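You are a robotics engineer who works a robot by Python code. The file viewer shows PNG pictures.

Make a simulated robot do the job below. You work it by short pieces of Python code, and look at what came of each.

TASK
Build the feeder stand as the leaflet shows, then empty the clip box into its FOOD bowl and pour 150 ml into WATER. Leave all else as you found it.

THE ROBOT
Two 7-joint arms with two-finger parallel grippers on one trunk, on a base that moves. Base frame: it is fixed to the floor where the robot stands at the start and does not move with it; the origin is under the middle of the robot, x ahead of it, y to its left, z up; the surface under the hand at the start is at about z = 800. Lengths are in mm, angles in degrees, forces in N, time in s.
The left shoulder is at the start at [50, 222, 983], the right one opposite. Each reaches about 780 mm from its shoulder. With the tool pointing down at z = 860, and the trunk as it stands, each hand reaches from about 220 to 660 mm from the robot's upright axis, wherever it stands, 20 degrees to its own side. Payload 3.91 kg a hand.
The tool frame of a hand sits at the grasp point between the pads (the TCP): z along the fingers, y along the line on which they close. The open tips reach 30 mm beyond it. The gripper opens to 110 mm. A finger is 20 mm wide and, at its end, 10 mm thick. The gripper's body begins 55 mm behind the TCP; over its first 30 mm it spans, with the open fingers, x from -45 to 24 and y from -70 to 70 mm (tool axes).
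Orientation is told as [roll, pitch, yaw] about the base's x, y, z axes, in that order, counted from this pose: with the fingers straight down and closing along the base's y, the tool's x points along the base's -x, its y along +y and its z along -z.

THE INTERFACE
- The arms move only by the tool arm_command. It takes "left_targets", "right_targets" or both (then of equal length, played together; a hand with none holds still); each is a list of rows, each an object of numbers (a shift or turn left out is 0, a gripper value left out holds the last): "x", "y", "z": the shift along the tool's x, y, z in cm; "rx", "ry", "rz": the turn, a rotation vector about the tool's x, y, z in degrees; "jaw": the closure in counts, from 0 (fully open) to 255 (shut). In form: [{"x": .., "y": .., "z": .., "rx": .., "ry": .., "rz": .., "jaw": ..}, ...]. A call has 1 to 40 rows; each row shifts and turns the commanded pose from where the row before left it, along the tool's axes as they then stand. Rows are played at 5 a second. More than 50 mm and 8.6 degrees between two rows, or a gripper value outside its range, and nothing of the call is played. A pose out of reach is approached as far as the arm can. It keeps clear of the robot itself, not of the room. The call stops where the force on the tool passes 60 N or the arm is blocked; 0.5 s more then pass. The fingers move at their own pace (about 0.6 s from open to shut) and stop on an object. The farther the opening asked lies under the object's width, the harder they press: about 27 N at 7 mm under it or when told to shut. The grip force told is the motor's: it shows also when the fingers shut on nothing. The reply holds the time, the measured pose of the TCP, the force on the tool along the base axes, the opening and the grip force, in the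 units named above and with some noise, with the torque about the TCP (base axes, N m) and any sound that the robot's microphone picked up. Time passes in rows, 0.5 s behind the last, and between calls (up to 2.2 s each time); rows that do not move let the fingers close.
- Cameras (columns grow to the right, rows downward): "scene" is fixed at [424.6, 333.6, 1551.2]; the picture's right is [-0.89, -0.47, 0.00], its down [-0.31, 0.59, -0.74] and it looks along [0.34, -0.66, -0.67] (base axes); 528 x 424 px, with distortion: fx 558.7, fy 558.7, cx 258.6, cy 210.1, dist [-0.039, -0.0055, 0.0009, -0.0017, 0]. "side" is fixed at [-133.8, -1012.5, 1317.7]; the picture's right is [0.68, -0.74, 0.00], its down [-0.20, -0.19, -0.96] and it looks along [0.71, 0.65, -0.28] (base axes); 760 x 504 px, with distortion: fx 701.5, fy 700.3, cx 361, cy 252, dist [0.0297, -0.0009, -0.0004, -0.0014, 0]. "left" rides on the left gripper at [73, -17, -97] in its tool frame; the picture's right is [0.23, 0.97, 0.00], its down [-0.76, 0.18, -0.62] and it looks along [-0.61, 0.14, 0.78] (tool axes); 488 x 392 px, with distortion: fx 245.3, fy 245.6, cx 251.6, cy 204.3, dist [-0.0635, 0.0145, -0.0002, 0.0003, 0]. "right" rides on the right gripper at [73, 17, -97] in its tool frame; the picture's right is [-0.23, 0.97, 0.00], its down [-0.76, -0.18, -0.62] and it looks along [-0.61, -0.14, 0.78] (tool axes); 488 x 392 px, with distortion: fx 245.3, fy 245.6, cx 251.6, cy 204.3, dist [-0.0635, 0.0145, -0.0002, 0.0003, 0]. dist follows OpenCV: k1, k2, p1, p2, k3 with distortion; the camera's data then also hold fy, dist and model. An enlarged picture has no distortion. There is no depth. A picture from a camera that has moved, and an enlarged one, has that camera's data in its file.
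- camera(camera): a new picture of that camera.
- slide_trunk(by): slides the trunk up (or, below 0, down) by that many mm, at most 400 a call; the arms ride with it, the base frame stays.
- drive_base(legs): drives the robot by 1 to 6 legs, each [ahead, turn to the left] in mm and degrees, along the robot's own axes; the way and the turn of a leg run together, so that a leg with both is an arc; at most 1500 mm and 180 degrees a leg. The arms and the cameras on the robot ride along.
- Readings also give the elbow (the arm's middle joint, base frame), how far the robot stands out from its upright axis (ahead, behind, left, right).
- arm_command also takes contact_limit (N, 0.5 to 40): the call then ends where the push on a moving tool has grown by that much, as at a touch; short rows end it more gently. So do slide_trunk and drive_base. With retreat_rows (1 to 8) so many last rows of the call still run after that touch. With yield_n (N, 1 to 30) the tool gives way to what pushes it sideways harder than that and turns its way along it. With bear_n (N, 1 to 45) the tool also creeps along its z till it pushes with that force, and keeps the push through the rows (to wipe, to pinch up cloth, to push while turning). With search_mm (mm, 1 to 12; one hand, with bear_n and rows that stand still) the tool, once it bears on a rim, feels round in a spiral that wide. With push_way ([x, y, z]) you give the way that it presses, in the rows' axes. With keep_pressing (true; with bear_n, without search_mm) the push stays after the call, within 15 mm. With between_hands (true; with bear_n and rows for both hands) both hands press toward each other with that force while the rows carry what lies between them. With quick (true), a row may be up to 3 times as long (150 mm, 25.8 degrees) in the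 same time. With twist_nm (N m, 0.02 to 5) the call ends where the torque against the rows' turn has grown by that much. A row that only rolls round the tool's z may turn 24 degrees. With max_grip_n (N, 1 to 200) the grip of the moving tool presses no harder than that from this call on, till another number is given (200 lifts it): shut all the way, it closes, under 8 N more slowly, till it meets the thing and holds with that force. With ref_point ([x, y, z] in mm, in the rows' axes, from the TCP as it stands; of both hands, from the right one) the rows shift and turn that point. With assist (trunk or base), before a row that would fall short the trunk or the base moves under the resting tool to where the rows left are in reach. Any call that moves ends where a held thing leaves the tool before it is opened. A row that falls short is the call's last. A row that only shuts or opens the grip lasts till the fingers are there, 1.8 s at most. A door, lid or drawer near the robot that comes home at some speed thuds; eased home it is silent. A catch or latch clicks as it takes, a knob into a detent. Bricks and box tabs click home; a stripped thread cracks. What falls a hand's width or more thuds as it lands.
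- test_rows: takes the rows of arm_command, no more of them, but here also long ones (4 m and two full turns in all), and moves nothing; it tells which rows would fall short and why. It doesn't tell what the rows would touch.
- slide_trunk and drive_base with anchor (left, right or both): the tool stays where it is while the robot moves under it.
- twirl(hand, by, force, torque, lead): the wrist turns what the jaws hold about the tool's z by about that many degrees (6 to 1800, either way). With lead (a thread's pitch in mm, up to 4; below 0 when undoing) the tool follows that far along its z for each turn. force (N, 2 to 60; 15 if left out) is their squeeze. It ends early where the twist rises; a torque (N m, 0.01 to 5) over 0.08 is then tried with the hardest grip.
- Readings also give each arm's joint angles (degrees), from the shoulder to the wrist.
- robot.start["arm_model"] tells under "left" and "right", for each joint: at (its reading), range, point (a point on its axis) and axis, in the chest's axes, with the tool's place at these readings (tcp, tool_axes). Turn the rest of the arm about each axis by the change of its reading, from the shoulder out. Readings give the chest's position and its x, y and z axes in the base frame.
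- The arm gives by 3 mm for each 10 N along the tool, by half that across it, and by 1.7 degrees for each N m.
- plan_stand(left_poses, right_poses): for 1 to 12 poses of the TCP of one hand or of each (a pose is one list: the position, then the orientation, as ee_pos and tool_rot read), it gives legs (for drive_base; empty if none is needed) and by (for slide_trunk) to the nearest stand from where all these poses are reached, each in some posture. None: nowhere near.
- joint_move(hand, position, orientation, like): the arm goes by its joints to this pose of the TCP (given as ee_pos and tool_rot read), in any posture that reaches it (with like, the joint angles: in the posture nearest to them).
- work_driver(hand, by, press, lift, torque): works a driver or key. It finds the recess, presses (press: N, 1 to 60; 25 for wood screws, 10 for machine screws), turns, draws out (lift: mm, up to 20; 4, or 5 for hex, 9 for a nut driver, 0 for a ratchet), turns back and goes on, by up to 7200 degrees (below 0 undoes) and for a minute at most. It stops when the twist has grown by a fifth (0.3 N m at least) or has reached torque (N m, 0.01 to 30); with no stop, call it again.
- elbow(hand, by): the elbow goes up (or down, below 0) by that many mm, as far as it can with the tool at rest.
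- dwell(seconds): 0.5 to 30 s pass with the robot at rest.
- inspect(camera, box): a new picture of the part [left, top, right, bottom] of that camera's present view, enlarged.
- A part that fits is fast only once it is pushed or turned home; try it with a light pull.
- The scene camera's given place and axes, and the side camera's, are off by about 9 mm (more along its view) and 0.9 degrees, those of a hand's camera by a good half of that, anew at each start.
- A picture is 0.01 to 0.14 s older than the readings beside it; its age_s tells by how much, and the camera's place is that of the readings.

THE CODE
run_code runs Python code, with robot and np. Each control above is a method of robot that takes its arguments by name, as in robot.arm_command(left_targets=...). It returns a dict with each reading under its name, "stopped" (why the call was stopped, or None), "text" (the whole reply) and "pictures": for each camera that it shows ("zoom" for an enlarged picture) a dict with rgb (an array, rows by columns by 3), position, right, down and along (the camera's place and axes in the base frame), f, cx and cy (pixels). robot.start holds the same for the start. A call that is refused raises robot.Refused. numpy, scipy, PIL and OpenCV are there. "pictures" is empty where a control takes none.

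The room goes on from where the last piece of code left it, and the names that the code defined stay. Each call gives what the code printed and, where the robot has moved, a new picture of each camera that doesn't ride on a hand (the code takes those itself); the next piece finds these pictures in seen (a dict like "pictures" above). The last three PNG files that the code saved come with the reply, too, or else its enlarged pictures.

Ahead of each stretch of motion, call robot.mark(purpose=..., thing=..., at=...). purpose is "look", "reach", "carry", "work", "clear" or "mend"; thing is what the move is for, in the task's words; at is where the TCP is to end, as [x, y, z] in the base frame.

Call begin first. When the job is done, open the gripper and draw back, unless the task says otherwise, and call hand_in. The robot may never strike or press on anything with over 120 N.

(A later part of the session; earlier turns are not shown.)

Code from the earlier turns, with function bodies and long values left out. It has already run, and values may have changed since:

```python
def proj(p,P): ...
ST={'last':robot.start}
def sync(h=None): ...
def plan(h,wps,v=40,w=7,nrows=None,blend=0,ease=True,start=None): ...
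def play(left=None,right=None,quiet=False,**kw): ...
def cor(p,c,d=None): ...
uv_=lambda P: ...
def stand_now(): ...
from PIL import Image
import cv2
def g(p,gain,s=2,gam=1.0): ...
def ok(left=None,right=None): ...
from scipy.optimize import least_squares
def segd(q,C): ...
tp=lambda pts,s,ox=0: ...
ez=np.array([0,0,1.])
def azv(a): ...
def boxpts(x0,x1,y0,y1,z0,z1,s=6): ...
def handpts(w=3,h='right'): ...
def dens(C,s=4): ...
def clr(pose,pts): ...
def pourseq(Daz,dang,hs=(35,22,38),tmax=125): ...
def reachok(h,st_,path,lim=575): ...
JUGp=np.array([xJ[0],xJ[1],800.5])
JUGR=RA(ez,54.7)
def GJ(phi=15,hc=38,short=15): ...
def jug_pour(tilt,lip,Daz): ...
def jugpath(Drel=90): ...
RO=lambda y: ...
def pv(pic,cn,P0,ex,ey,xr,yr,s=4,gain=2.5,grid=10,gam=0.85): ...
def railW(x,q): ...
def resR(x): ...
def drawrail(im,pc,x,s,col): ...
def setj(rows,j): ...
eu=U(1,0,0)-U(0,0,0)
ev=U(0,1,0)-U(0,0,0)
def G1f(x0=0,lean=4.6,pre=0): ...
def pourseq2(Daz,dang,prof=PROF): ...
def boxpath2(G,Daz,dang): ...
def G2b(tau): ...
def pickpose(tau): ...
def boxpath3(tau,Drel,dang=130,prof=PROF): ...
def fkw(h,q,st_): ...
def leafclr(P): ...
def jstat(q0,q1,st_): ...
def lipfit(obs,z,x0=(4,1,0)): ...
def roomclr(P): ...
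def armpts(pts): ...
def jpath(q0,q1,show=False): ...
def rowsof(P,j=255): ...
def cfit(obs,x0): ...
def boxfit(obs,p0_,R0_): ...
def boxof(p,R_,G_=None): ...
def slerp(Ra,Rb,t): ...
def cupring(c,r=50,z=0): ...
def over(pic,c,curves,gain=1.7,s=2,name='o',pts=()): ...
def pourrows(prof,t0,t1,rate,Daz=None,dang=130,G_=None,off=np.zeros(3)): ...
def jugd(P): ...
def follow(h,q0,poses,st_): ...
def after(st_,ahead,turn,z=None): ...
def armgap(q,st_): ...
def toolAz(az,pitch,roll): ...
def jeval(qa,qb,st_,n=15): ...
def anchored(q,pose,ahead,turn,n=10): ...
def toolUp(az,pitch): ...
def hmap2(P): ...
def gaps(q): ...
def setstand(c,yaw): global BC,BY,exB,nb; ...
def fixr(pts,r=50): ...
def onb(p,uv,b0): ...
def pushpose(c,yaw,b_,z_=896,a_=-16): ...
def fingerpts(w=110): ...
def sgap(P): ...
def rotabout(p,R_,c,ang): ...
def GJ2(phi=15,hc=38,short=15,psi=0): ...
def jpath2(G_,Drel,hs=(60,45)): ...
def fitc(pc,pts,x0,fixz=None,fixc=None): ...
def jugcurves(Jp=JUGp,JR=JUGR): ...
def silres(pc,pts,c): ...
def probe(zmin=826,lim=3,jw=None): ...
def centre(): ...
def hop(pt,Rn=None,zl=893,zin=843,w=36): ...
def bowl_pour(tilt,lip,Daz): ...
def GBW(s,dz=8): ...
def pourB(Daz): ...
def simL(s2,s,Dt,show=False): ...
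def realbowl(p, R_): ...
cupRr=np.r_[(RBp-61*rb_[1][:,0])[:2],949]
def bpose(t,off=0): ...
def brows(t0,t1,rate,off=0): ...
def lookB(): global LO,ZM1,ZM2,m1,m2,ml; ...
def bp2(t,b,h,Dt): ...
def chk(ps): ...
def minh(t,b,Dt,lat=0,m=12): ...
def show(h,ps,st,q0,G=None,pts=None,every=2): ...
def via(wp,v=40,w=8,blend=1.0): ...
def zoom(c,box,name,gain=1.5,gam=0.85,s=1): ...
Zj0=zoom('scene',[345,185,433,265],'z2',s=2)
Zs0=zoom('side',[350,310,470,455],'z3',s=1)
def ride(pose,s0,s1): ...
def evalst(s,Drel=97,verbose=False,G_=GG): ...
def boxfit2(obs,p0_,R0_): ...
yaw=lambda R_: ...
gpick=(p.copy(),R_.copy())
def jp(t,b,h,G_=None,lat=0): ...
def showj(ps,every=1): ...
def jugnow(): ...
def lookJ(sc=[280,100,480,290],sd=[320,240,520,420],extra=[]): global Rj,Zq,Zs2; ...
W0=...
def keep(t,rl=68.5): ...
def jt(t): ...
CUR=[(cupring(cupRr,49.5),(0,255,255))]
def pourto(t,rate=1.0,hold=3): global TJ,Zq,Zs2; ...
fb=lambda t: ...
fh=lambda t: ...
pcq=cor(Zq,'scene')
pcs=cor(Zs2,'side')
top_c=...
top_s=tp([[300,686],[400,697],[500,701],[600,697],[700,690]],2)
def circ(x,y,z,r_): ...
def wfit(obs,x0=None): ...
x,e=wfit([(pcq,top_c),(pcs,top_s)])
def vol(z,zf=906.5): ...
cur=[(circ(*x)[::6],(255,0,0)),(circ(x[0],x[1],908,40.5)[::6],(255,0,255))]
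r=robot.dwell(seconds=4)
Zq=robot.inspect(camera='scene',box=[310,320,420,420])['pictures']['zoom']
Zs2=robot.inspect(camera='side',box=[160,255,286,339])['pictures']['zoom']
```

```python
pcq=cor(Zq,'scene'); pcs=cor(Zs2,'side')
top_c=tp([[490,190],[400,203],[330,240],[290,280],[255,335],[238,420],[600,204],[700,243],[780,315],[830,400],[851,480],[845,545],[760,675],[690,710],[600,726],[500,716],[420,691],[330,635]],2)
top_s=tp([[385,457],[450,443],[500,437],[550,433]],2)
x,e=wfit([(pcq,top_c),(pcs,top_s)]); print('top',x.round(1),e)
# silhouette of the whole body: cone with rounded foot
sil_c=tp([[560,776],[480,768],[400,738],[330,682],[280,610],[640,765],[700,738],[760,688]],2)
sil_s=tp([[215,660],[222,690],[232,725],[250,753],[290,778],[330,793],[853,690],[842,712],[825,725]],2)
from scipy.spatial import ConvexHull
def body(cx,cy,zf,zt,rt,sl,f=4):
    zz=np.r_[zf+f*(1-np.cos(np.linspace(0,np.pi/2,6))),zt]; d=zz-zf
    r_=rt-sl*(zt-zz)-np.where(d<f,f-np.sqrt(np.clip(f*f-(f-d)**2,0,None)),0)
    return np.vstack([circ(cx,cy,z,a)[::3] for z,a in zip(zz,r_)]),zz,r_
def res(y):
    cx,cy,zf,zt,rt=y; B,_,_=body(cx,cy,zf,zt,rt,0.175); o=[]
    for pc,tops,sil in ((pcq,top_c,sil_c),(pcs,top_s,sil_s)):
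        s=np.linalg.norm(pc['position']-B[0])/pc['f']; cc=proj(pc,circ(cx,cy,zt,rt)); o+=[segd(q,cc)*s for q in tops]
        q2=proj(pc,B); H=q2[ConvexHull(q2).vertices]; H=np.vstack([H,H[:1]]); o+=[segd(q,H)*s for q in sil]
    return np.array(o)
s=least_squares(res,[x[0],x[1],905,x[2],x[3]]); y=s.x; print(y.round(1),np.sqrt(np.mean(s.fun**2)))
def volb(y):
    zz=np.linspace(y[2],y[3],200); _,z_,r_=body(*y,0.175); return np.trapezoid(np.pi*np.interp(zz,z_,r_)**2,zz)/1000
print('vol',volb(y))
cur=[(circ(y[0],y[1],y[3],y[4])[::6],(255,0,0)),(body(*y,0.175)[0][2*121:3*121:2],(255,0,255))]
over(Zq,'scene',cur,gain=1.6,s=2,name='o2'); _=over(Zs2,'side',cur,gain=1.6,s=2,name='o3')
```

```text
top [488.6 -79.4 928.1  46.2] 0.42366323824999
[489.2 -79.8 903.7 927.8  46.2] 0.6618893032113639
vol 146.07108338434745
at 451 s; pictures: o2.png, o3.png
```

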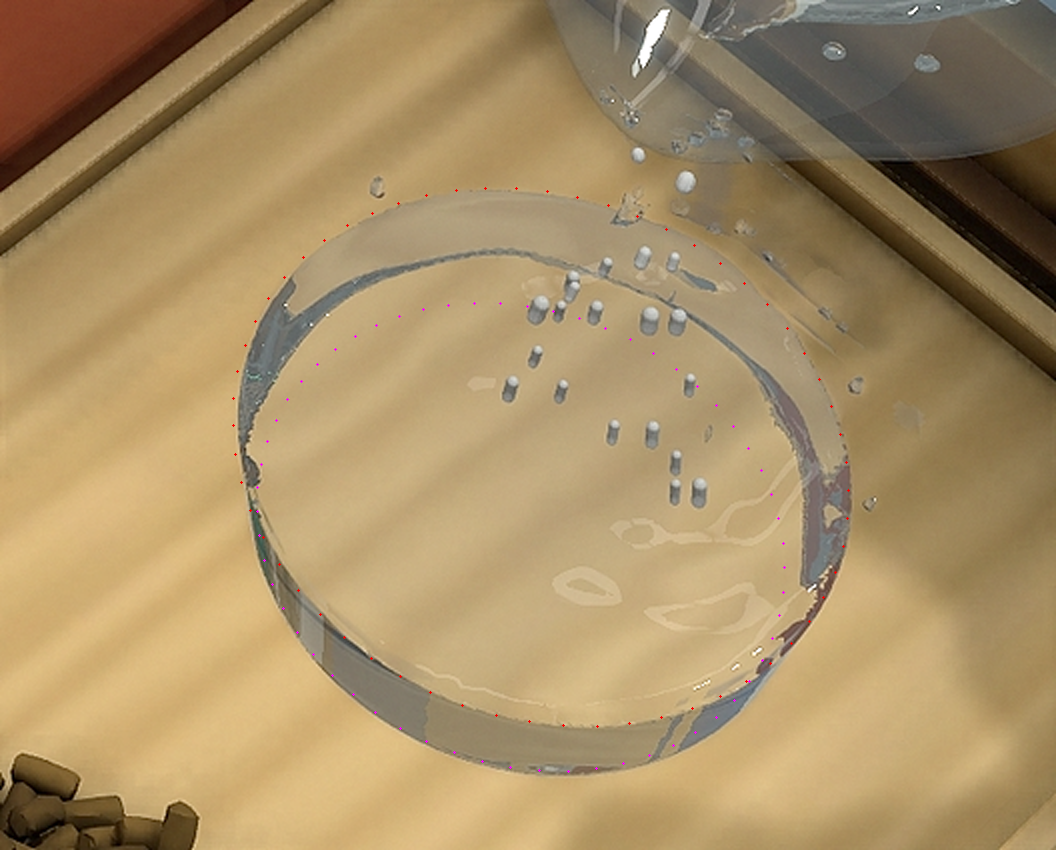

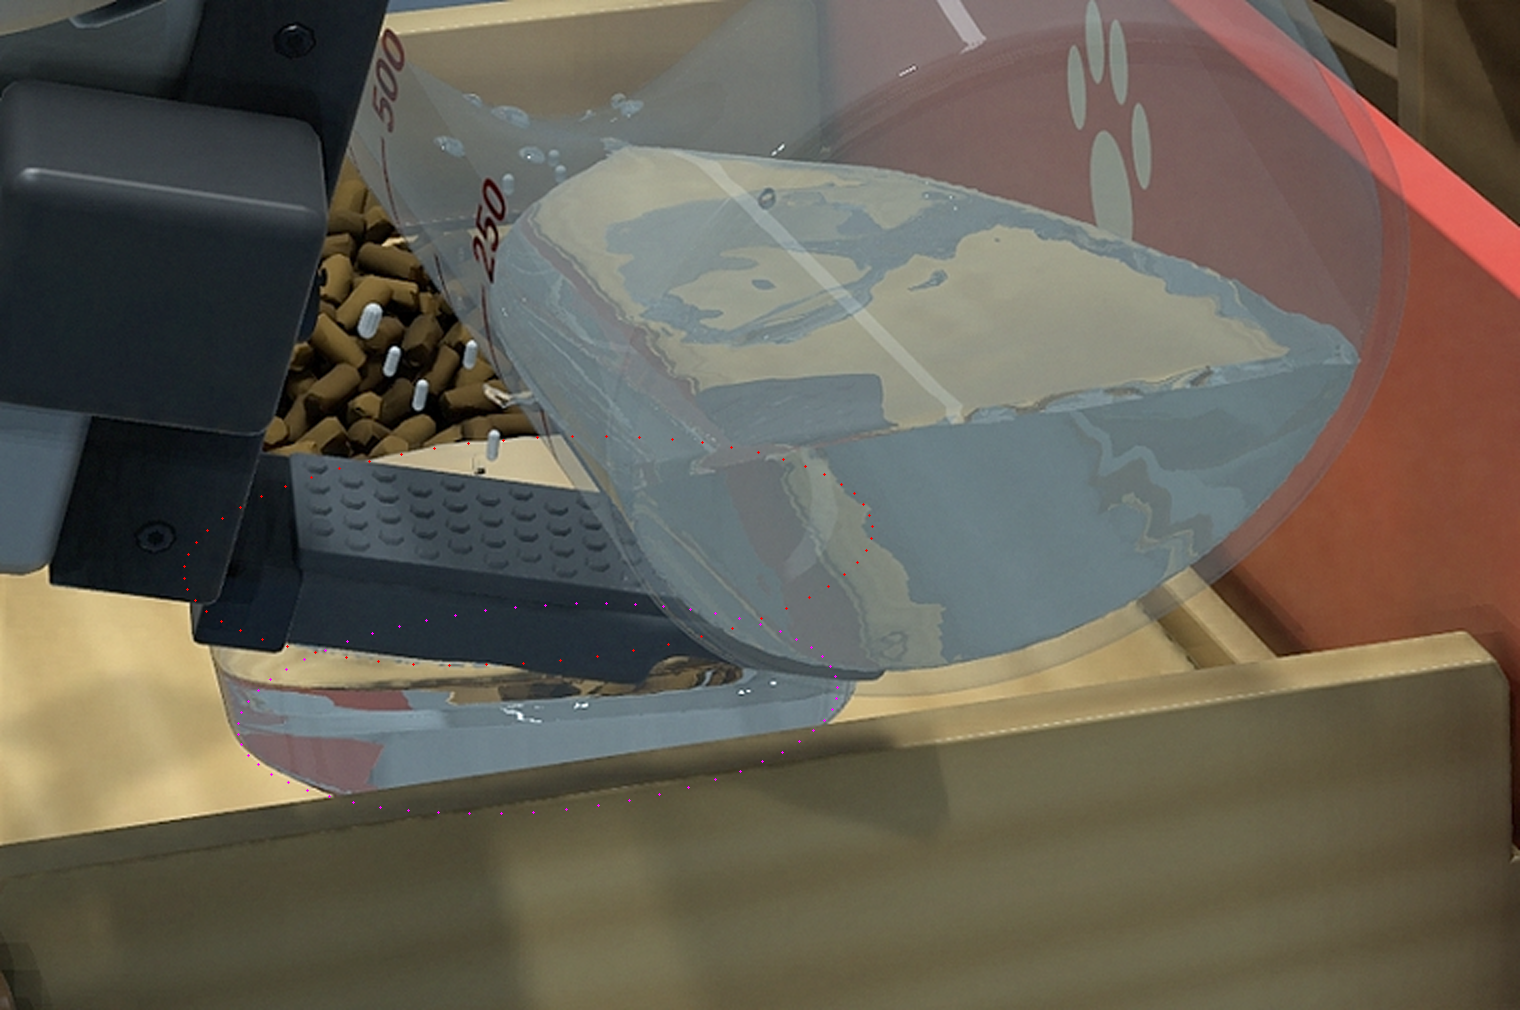

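```python
ps=[jt(68.95)]*8+[jt(t) for t in (67,64)]+[(*jp(60,15,58),255),(*jp(55,17,72),255),(*jp(50,20,86),255),(*jp(47,22,95),255)]
showj(ps[7:])
r=play(right=ps)
r=robot.dwell(seconds=6); ST['last']=r; print('poured by weight',round((r['right_mean force'][2]+4.40)/9.81*1000),r['right_mean force'])
Zq=robot.inspect(camera='scene',box=[310,320,420,420])['pictures']['zoom']; over(Zq,'scene',cur,gain=1.6,s=2,name='o2')
Zs2=robot.inspect(camera='side',box=[160,255,286,339])['pictures']['zoom']; _=over(Zs2,'side',cur,gain=1.6,s=2,name='o3')
```

```text
0 [ 485.  -54. 1019.] [ 101.   30. -119.   83.   36. -106. -134.] tilt 69 jug [396, 223] 28 ('side', 27) hand 12 13
1 [ 485.  -55. 1019.] [ 101.   30. -118.   84.   36. -106. -132.] tilt 67 jug [396, 223] 28 ('side', 27) hand 13 12
2 [ 485.  -56. 1018.] [ 101.   31. -118.   85.   35. -105. -130.] tilt 64 jug [396, 221] 27 ('side', 27) hand 11 12
3 [ 485.  -58. 1019.] [ 101.   33. -117.   86.   34. -105. -127.] tilt 60 jug [395, 221] 30 ('red', 27) hand 14 13
4 [ 485.  -61. 1022.] [ 101.   35. -115.   89.   34. -104. -123.] tilt 55 jug [395, 222] 33 ('red', 28) hand 17 17
5 [ 485.  -64. 1025.] [ 101.   36. -114.   91.   33. -104. -119.] tilt 50 jug [394, 222] 38 ('red', 28) hand 22 23
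6 [ 485.  -65. 1028.] [ 101.   37. -114.   92.   32. -104. -116.] tilt 47 jug [394, 223] 42 ('red', 29) hand 27 27
t 456.5 stopped: None base [-224.1, -324.7, 39.4] chest z 1123.9
  right [435.3, -221.2, 1030.1] [67.5, 38.6, -124.5] F [-0.3, -0.6, -4.1] T [0.01, 0.06, -0.01] w 107.9 26.6 
     q [102.4, 37.1, -114.7, 91.7, 32.9, -103.2, -116.0] elb [248.4, -437.3, 1168.3]
   right joints allow a turn about the tool's z of : [360.0, -70.0]
   stops so far : 2, the hardest at 70 N
poured by weight 143 [-0.05, 0.02, -3.0]
at 463 s; pictures: scene, side, o2.png, o3.png
```

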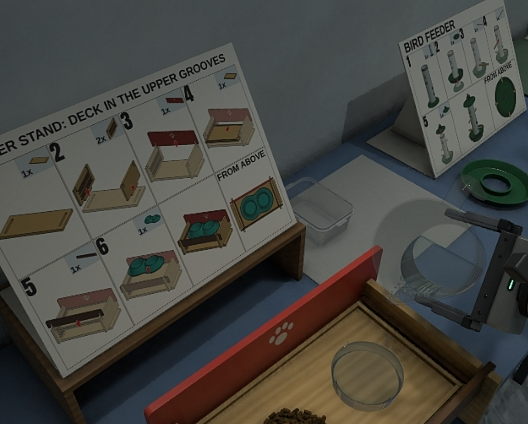

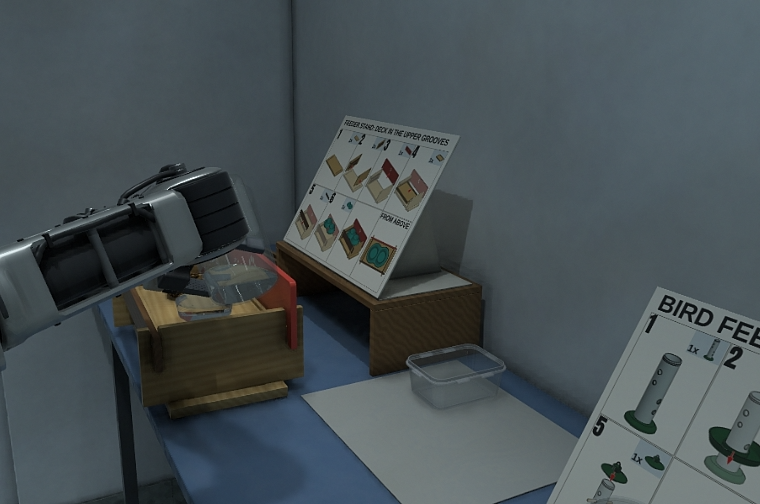

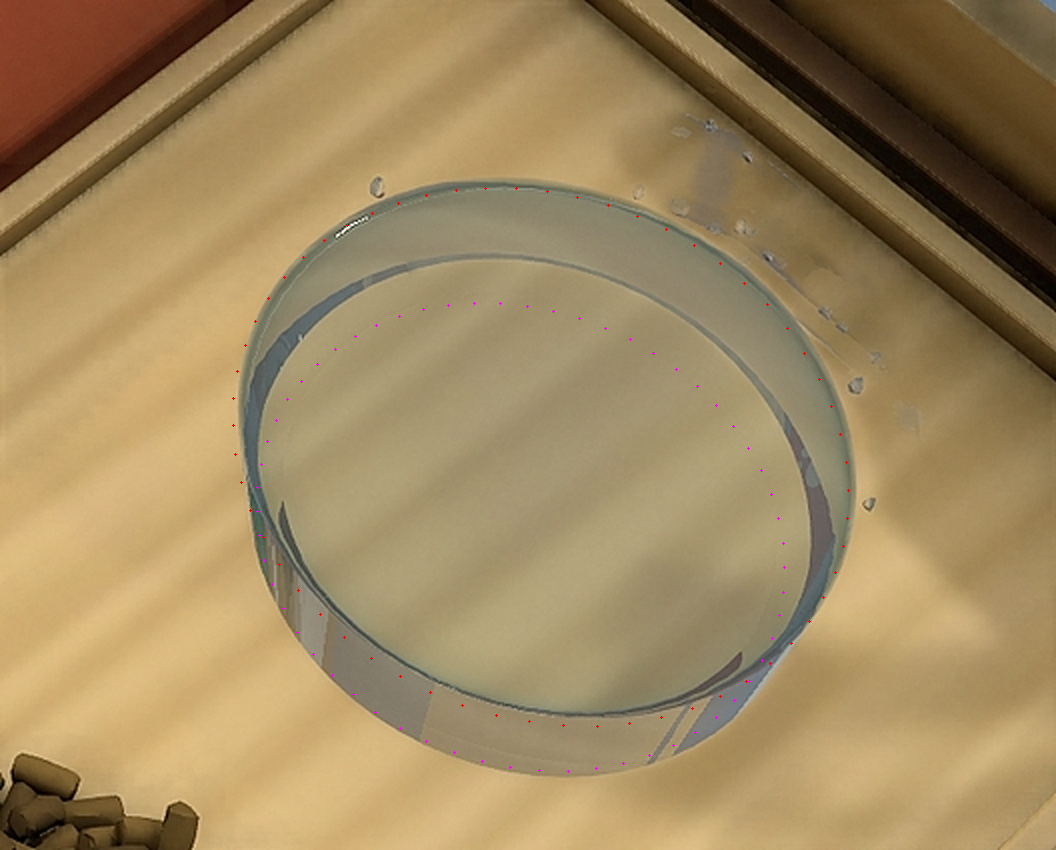

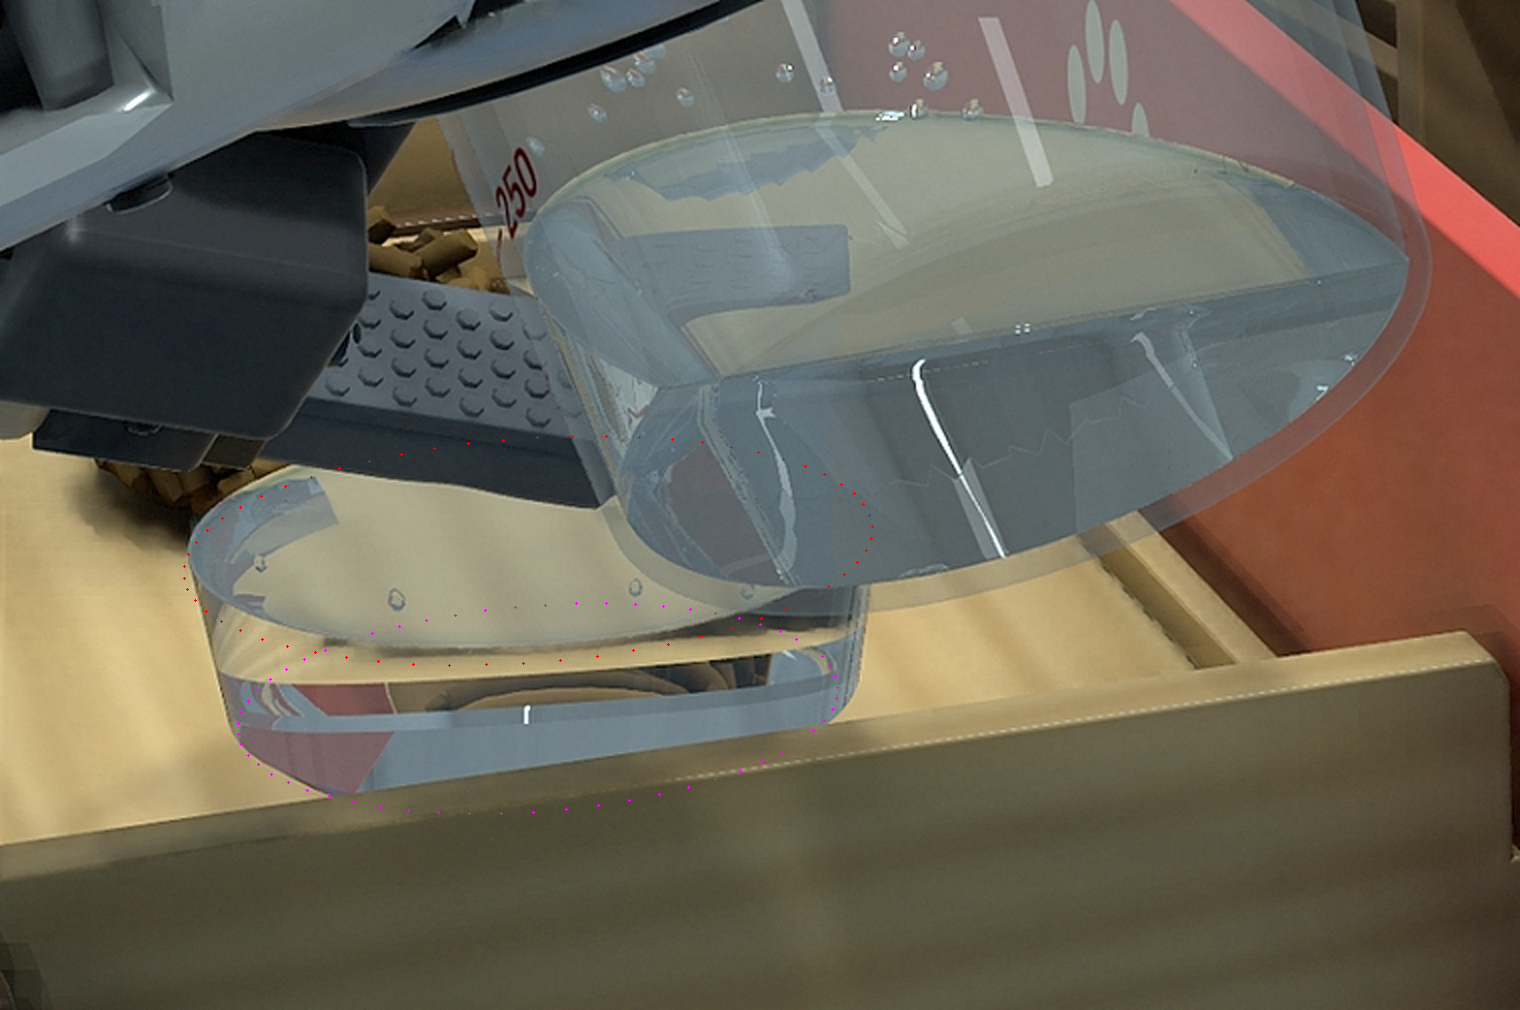

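```python
pcq=cor(Zq,'scene'); pcs=cor(Zs2,'side')
top_c=tp([[495,178],[400,193],[330,231],[280,280],[250,340],[238,410],[600,192],[700,233],[780,302],[835,390],[856,485],[845,565],[790,645],[690,702],[590,716],[500,706],[420,678],[330,612],[270,530]],2)
top_s=tp([[188,550],[200,518],[240,490],[290,467],[215,595],[270,623],[350,641],[450,648],[550,643],[650,631],[740,613],[800,592]],2)
sil_c=tp([[560,776],[480,768],[400,738],[330,682],[280,610],[640,765],[700,738],[760,688]],2)
sil_s=tp([[197,590],[212,655],[226,710],[240,742],[260,760],[290,778],[330,793],[868,600],[862,660],[853,695],[842,712],[825,725]],2)
for f in (0.5,2,4):
    def res(y):
        cx,cy,zf,zt,rt,sl,dx,dy=y; o=[]
        for k,(pc,tops,sil) in enumerate(((pcq,top_c,sil_c),(pcs,top_s,sil_s))):
            B,_,_=body(cx,cy,zf,zt,rt,sl,f); off=np.array([dx,dy])*k*7
            s=np.linalg.norm(pc['position']-B[0])/pc['f']; cc=proj(pc,circ(cx,cy,zt,rt))+off; o+=[segd(q,cc)*s for q in tops]
            q2=proj(pc,B)+off; H=q2[ConvexHull(q2).vertices]; H=np.vstack([H,H[:1]]); o+=[segd(q,H)*s for q in sil]
        return np.r_[o,0.05*dx,0.05*dy]
    s=least_squares(res,[489,-80,905,930,46,0.175,0,0]); y=s.x
    zz=np.linspace(y[2],y[3],200); _,z_,r_=body(*y[:6],f); print(f,y.round(2),np.sqrt(np.mean(s.fun**2)).round(2),'vol',round(np.trapezoid(np.pi*np.interp(zz,z_,r_)**2,zz)/1000,1))
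```

```text
0.5 [488.9 -81.7 902.9 927.6  46.5   0.2   0.   -1.7] 0.27 vol 153.1
2 [488.9 -81.5 902.4 927.9  46.5   0.2   0.1  -1.5] 0.27 vol 157.6
4 [488.9 -81.3 901.7 928.2  46.5   0.2   0.2  -1.3] 0.29 vol 163.3
at 463 s; pictures: none, as the robot has not moved
```

```python
sync(); st=stand_now(); qr=np.array(ST['last']['right_joint angles']); p,R_=gpick
gset=(p-2.0*eu,R_)
wp=[jp(33,65,122),jp(12,130,168),(p+[0,0,125]-45*eu,R_),(gset[0]+[0,0,50]-3*eu,R_),(gset[0]+[0,0,12],R_)]
ps=plan('right',[(a,b,255) for a,b in wp],v=26,w=5.5,blend=1.2); showj(ps,3)
if ok(right=ps):
    robot.mark(purpose='carry',thing='water jug, back to its place',at=[float(x) for x in gset[0]])
    r=play(right=ps)
    b=jugnow(); print('jug',(b[0]-JUGp).round(1),b[1][:,2].round(3))
    lookJ(sc=[345,180,433,260],sd=[340,300,490,455])
```

```text
0 [ 484.  -73. 1029.] [ 102.   39. -114.   95.   32. -103. -113.] tilt 44 jug [394, 227] 50 ('red', 32) hand 30 30
3 [ 488. -109. 1027.] [ 102.   50. -113.  106.   26. -102.  -99.] tilt 28 jug [389, 242] 101 ('red', 41) hand 176 46
6 [ 497. -141. 1029.] [ 101.   60. -111.  115.   20.  -97.  -87.] tilt 12 jug [379, 288] 175 ('red', 54) hand 189 72
9 [ 548. -179. 1006.] [  98.   65. -113.  109.   16.  -94.  -80.] tilt 7 jug [326, 999] 157 ('red', 66) hand 169 51
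12 [ 606. -217.  978.] [  94.   67. -113.   99.   14.  -89.  -72.] tilt 2 jug [267, 999] 134 ('red', 106) hand 147 79
15 [ 650. -232.  927.] [  87.   64. -115.   86.   13.  -80.  -64.] tilt 0 jug [223, 999] 84 ('red', 132) hand 98 88
18 [ 670. -232.  863.] [  79.   57. -117.   73.   12.  -73.  -56.] tilt 0 jug [203, 999] 20 ('red', 139) hand 34 90
19 [ 671. -232.  855.] [  78.   57. -117.   71.   12.  -73.  -55.] tilt 0 jug [202, 999] 12 ('red', 139) hand 26 91
every row is in reach
t 466.9 stopped: None base [-224.1, -324.8, 39.4] chest z 1130.3
  right [559.7, -438.0, 854.9] [1.0, 74.7, 155.8] F [-0.7, -0.7, -2.8] T [0.09, 0.03, -0.07] w 107.9 26.6 
     q [75.2, 55.6, -114.2, 69.2, 11.0, -71.5, -55.8] elb [239.3, -533.0, 1073.9]
   right joints allow a turn about the tool's z of : [250.0, -130.0]
   stops so far : 2, the hardest at 70 N
jug [ 2.2  1.8 11.5] [0. 0. 1.]
at 467 s; pictures: scene, side, o1.png, o2.png, o3.png
```

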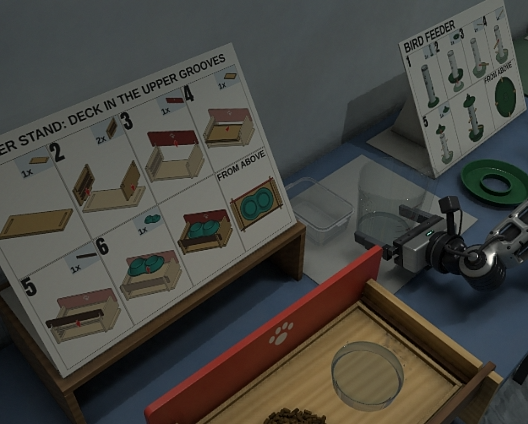

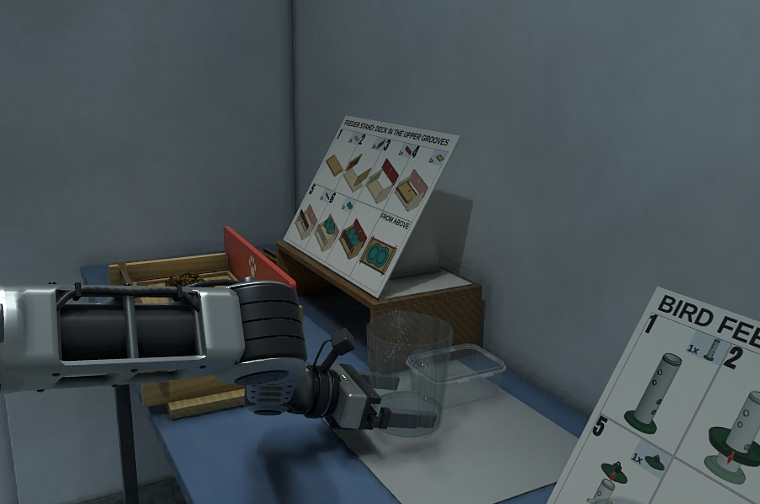

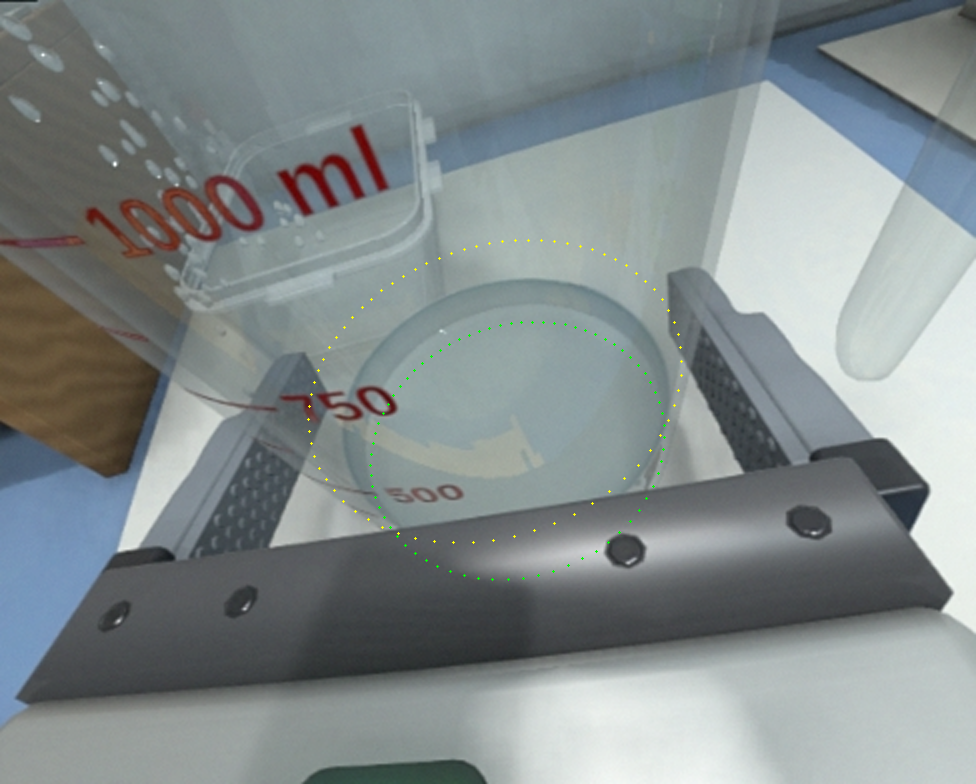

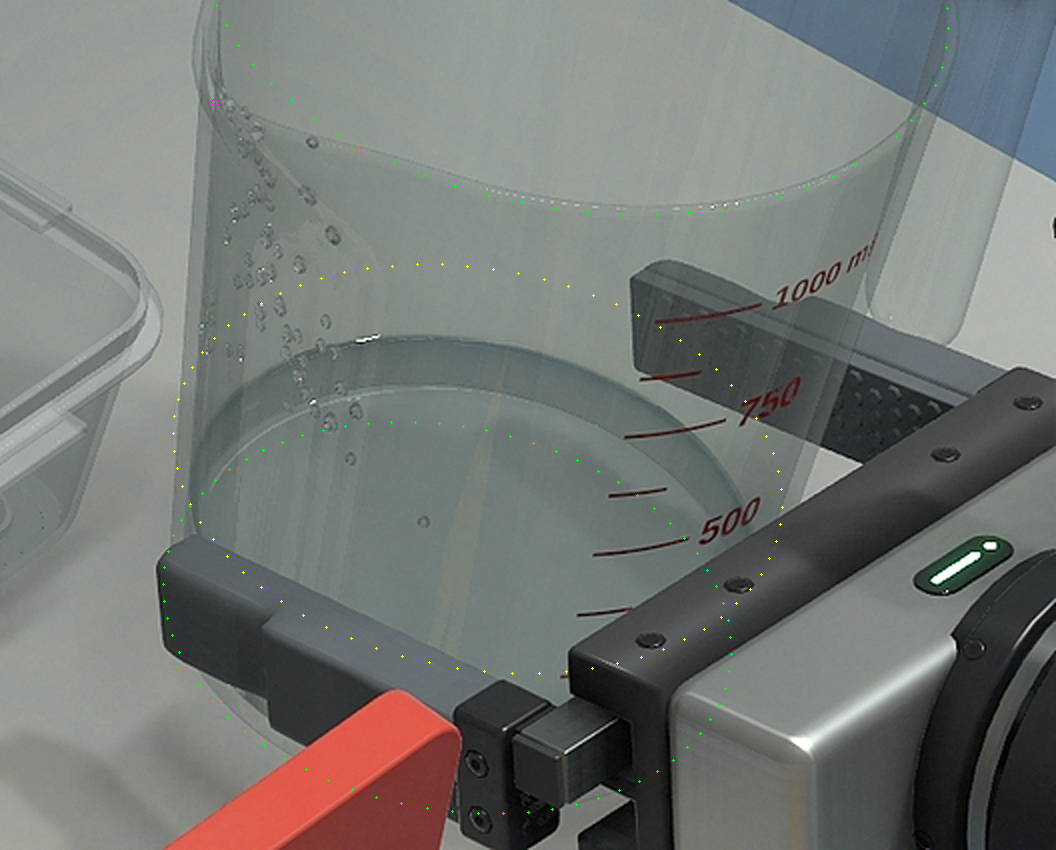

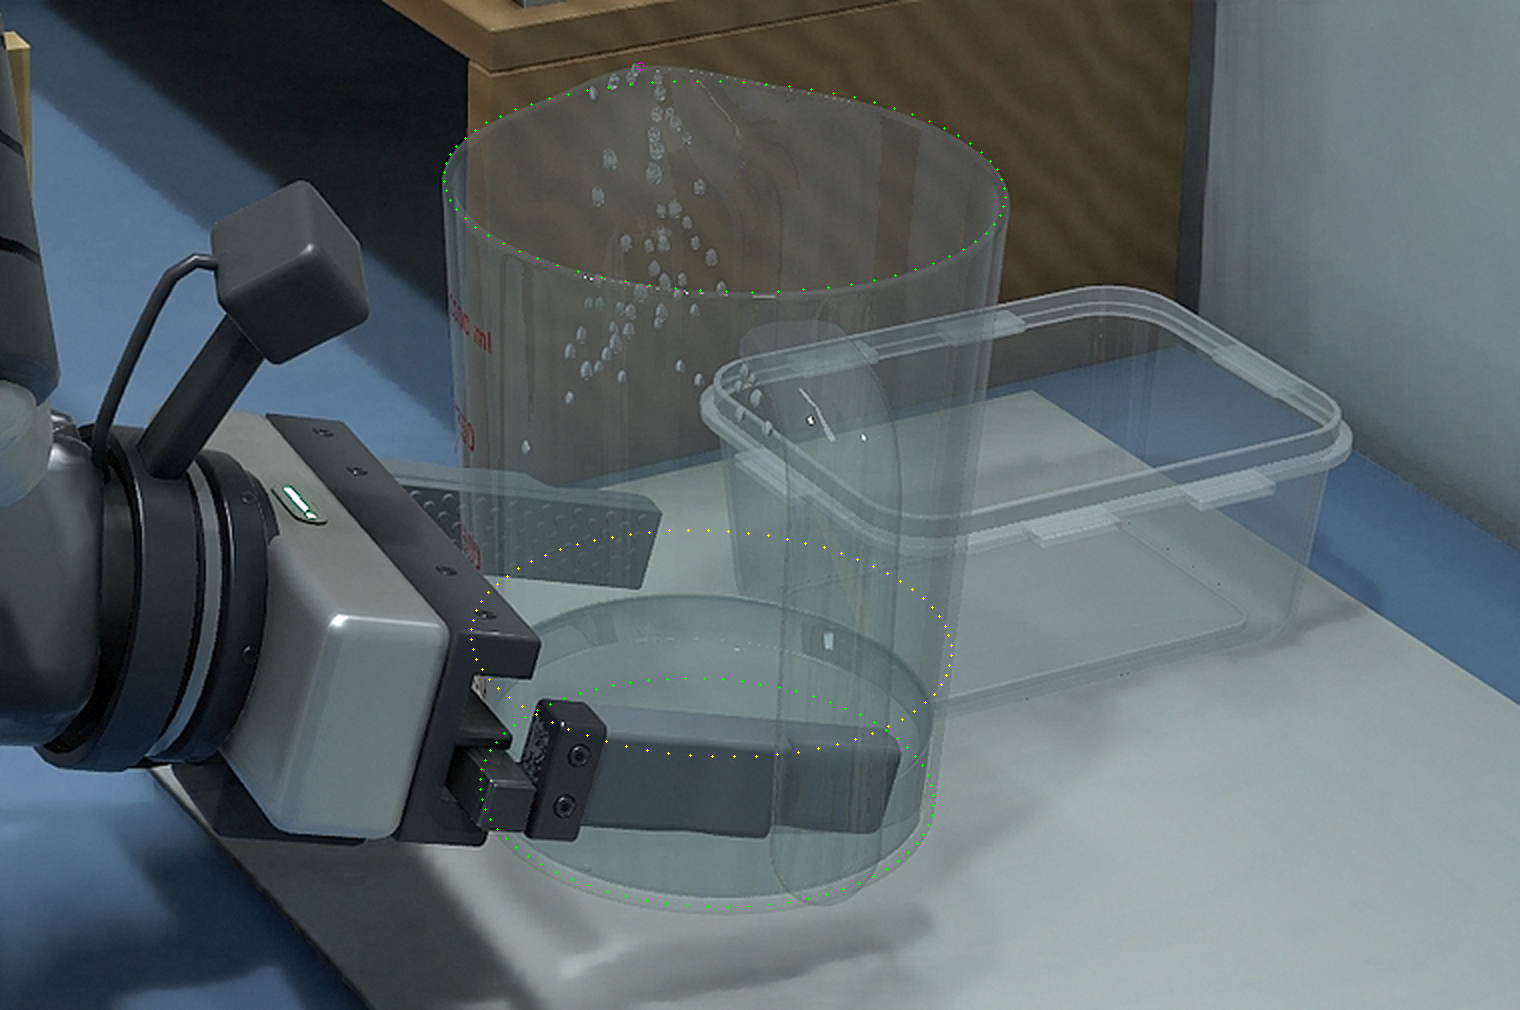

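```python
def jlevel(pic,c,pts,rimpts,b,s):
    pc=cor(pic,c); pts=tp(pts,s); rimpts=tp(rimpts,s)
    def C(z,r_,d): t=np.linspace(0,2*np.pi,361); return b[0]+d+np.stack([r_*np.cos(t),r_*np.sin(t),z+0*t],1)@b[1].T
    sc=np.linalg.norm(pc['position']-b[0])/pc['f']
    def res(x):
        d=x[1]*np.array(pc['right'])+x[2]*np.array(pc['down'])
        c1=proj(pc,C(x[0],48.3+0.0654*(x[0]-1.5),d)); c2=proj(pc,C(145.3,59.4,d))
        return np.array([segd(q,c1)*sc for q in pts]+[segd(q,c2)*sc for q in rimpts])
    s_=least_squares(res,[35,0,0]); return s_.x.round(2),np.sqrt(np.mean(s_.fun**2)).round(2)
b=jugnow()
print('side before',jlevel(Zs0,'side',[[360,266],[300,275],[262,295],[420,273],[470,293]],[[226,88],[245,118],[300,138],[380,146],[527,90],[510,68]],(JUGp,JUGR),1))
print('side now',jlevel(Zs2,'side',[[710,595],[620,603],[560,622],[800,603],[880,632]],[[443,180],[480,237],[590,279],[730,296],[1009,200],[975,143]],b,2))
print('scene before',jlevel(Zj0,'scene',[[440,236],[340,248],[250,293],[560,251],[660,295],[745,368]],[[500,199],[620,213],[730,208],[850,168],[920,110]],(JUGp,JUGR),2))
print('scene now',jlevel(Zq,'scene',[[420,334],[320,349],[240,398],[540,350],[640,397],[720,465]],[[500,197],[640,212],[730,207],[850,166],[915,115]],b,2))
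V=lambda z:np.trapezoid(np.pi*(48.3+0.0654*(np.linspace(4,z,99)-1.5))**2,np.linspace(4,z,99))/1000
print([(z,round(V(z))) for z in (22,24,26,28,30,42,44,46,48)])
```

```text
side before (array([41.2, -0. , -1.5]), np.float64(0.62))
side now (array([24.1,  0.8,  1. ]), np.float64(0.71))
scene before (array([44. , -0.4, -0.1]), np.float64(0.25))
scene now (array([22.5,  0.8, -0.3]), np.float64(0.48))
[(22, 136), (24, 152), (26, 167), (28, 183), (30, 199), (42, 295), (44, 311), (46, 328), (48, 344)]
at 467 s; pictures: none, as the robot has not moved
```

```python
sync('right')
ps=plan('right',[(gset[0]+[0,0,3],gset[1],255),(gset[0]+[0,0,-2.5],gset[1],255)],v=4,w=3,ease=False)
r=play(right=ps,contact_limit=3)
b=jugnow(); print('jug',(b[0]-JUGp).round(1),b[1][:,2].round(3))
Zj1=robot.inspect(camera='scene',box=[345,185,433,265])['pictures']['zoom']; Zs1=robot.inspect(camera='side',box=[350,310,470,455])['pictures']['zoom']
Image.fromarray(np.hstack([g(Zj0,1.6,2,.85)[:,100:900],g(Zj1,1.6,2,.85)[:,100:900]])).save('/tmp/z1.png')
Image.fromarray(np.hstack([g(Zs0,1.7,2,.85)[:,400:1120],g(Zs1,1.7,2,.85)[:,400:1120]])).save('/tmp/z2.png')
```

```text
resync right err 2.5 0.4
t 468.5 stopped: stopped in row 4 (right hand): the force on the tool changed by as much as was asked; the commanded pose now lies on the row's line, as far along as the tool got base [-224.1, -324.8, 39.4] chest z 1130.2
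  right [555.3, -439.7, 842.3] [0.9, 74.7, 155.9] F [-0.3, -0.4, -2.8] T [0.02, -0.03, -0.02] w 107.9 26.2 
     q [73.6, 55.0, -114.2, 68.3, 10.3, -71.4, -54.3] elb [232.9, -532.6, 1070.8]
   right joints allow a turn about the tool's z of : [300.0, -130.0]
   stops so far : 2, the hardest at 70 N
   stopped in row 4 (right hand) : the force on the tool changed by as much as was asked; the commanded pose now lies on the row's line, as far along as the tool got
jug [-2.1  0.2 -1.1] [ 0. -0.  1.]
at 469 s; pictures: scene, side, z1.png, z2.png
```

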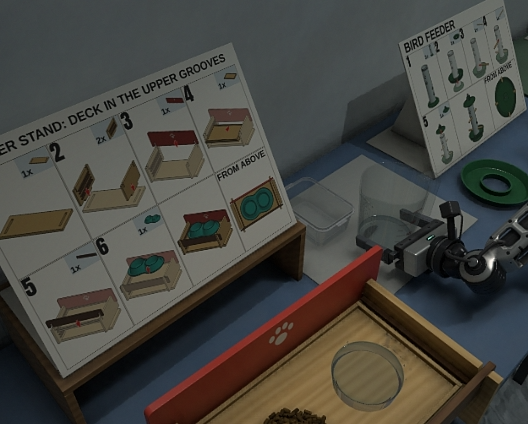

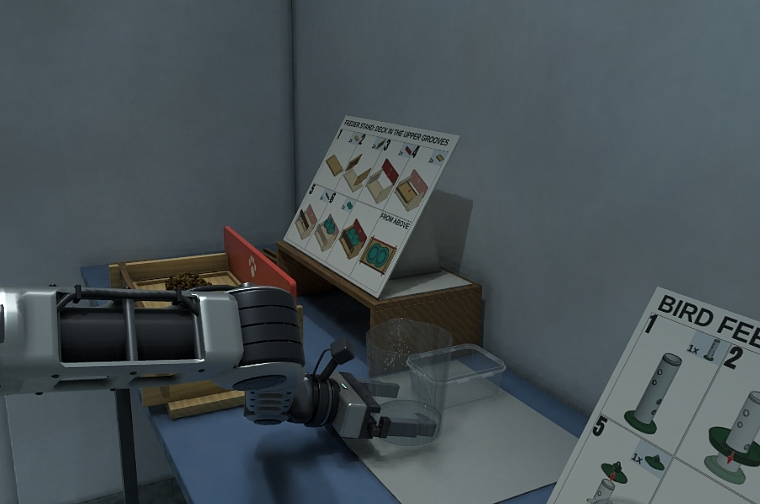

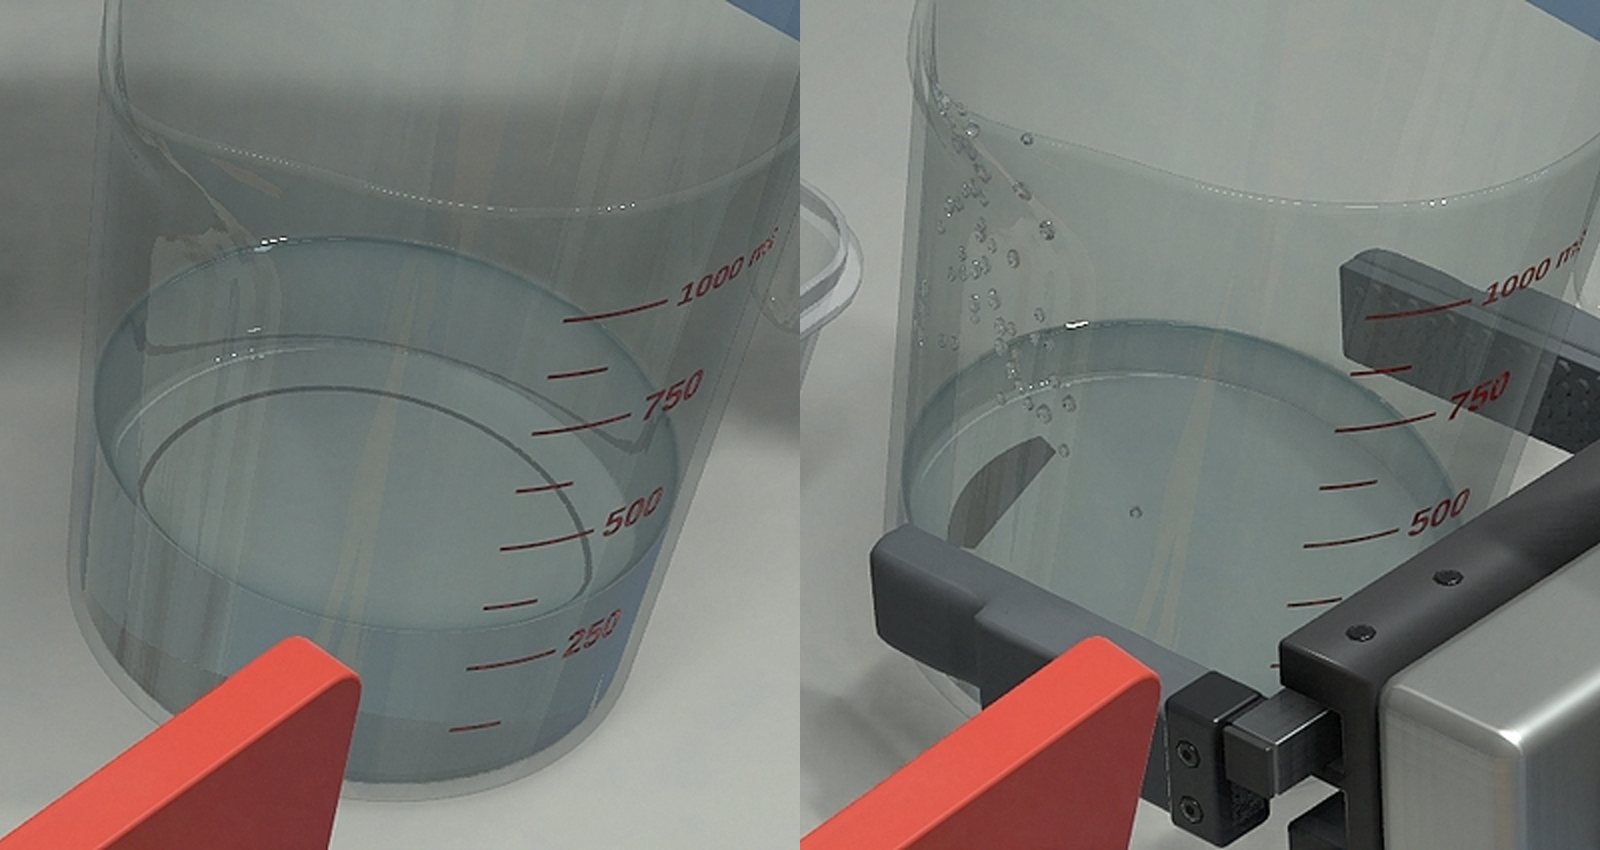

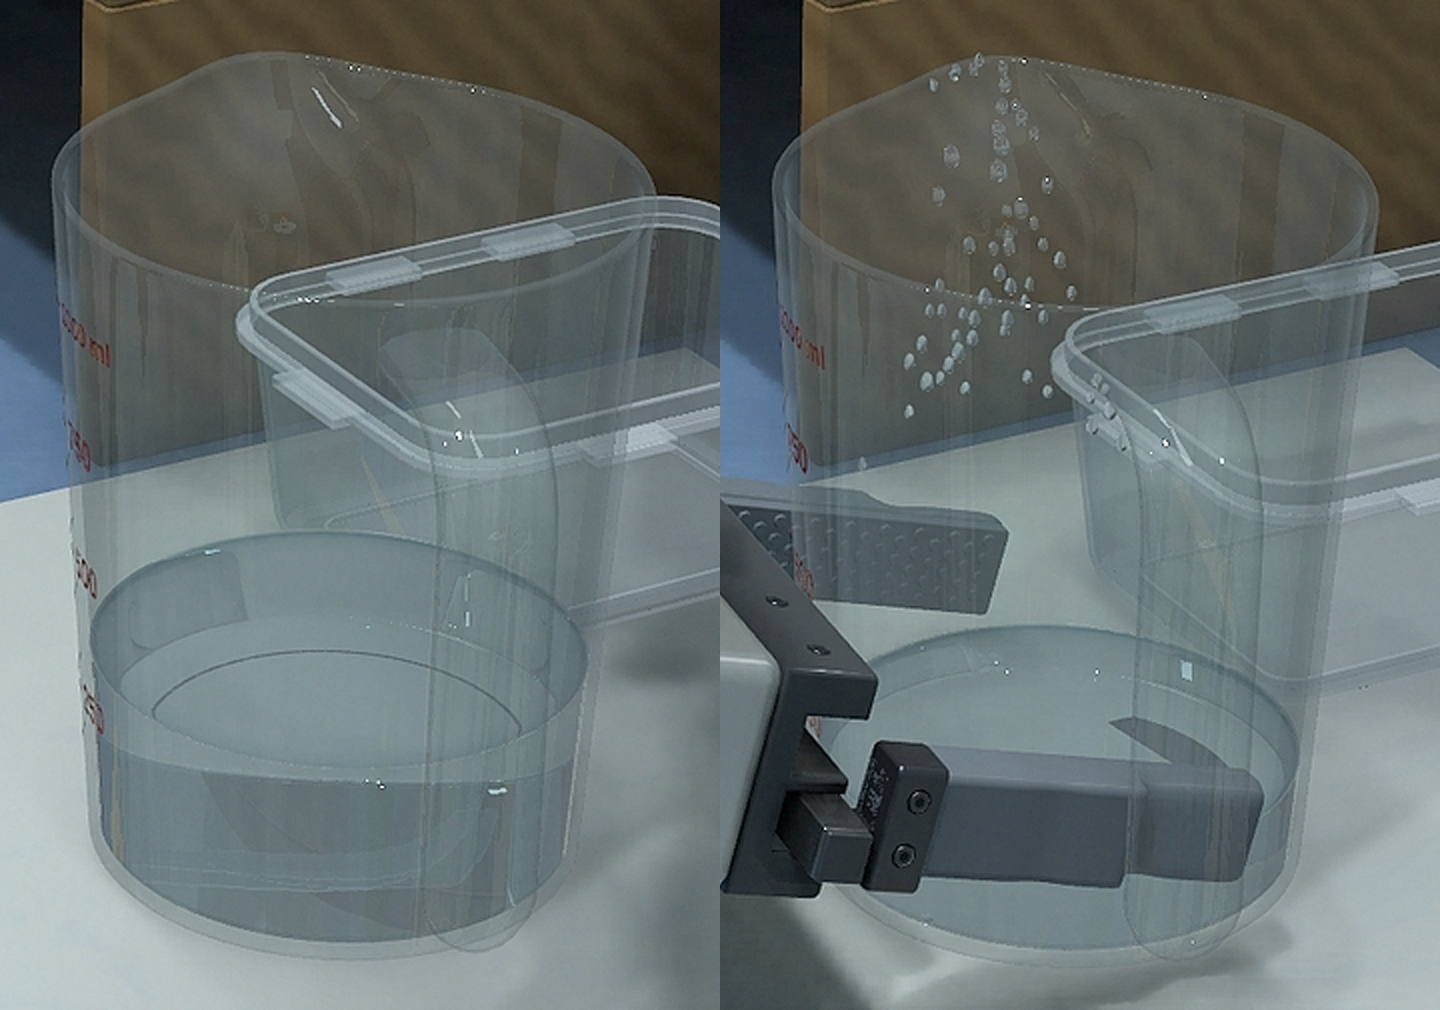

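```python
names=[k for k in ['R12','R13','R14','R15','R16','R17','R18','R19','L13','L14','L15','L16','L17'] if isinstance(globals().get(k),dict) and 'rgb' in globals()[k]]
for k in names: P_=globals()[k]; print(k,uv_(P_['position']).round(0),(np.array(P_['along'])@np.stack([eu,ev,ez],1)).round(2),P_['rgb'].shape)
def sheet(ks,name):
    ims=[]
    for k in ks:
        im=cv2.resize(g(globals()[k],1.4,2,.85),(976,784)); cv2.putText(im,k,(10,40),0,1.2,(255,255,0),2); ims.append(im)
    while len(ims)%2: ims.append(np.zeros_like(ims[0]))
    Image.fromarray(np.vstack([np.hstack(ims[i:i+2]) for i in range(0,len(ims),2)])).save(f'/tmp/{name}.png')
sheet(['R14','R16','L15','L16'],'z1'); sheet(['R17','R18'],'z2')
```

```text
R12 [-129. -321. 1188.] [-1.  -0.1 -0.1] (392, 488, 3)
R13 [-128. -321. 1187.] [-1.  -0.1 -0.1] (392, 488, 3)
R14 [-1002.   467.  1177.] [ 0.1  0.6 -0.8] (392, 488, 3)
R15 [-1237.   328.  1177.] [-0.3  0.5 -0.8] (392, 488, 3)
R16 [-1165.   706.  1118.] [-0.1 -0.6 -0.8] (392, 488, 3)
R17 [-1165.   680.   983.] [-0.1 -0.6 -0.8] (392, 488, 3)
R18 [-1257.   507.  1196.] [ 0.3 -0.5 -0.8] (392, 488, 3)
R19 [ 503. -256. 1196.] [-0.4  0.5 -0.8] (392, 488, 3)
L13 [306. 750. 810.] [ 0.7 -0.7  0.1] (392, 488, 3)
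L14 [109. 274. 888.] [ 0.7 -0.7  0.1] (392, 488, 3)
L15 [-1286.   270.  1167.] [-0.3 -0.6 -0.8] (392, 488, 3)
L16 [-1352.     3.  1166.] [ 0.1 -0.6 -0.8] (392, 488, 3)
L17 [-1355.  -202.  1280.] [-0.2 -1.   0.2] (392, 488, 3)
at 469 s; pictures: z1.png, z2.png
```

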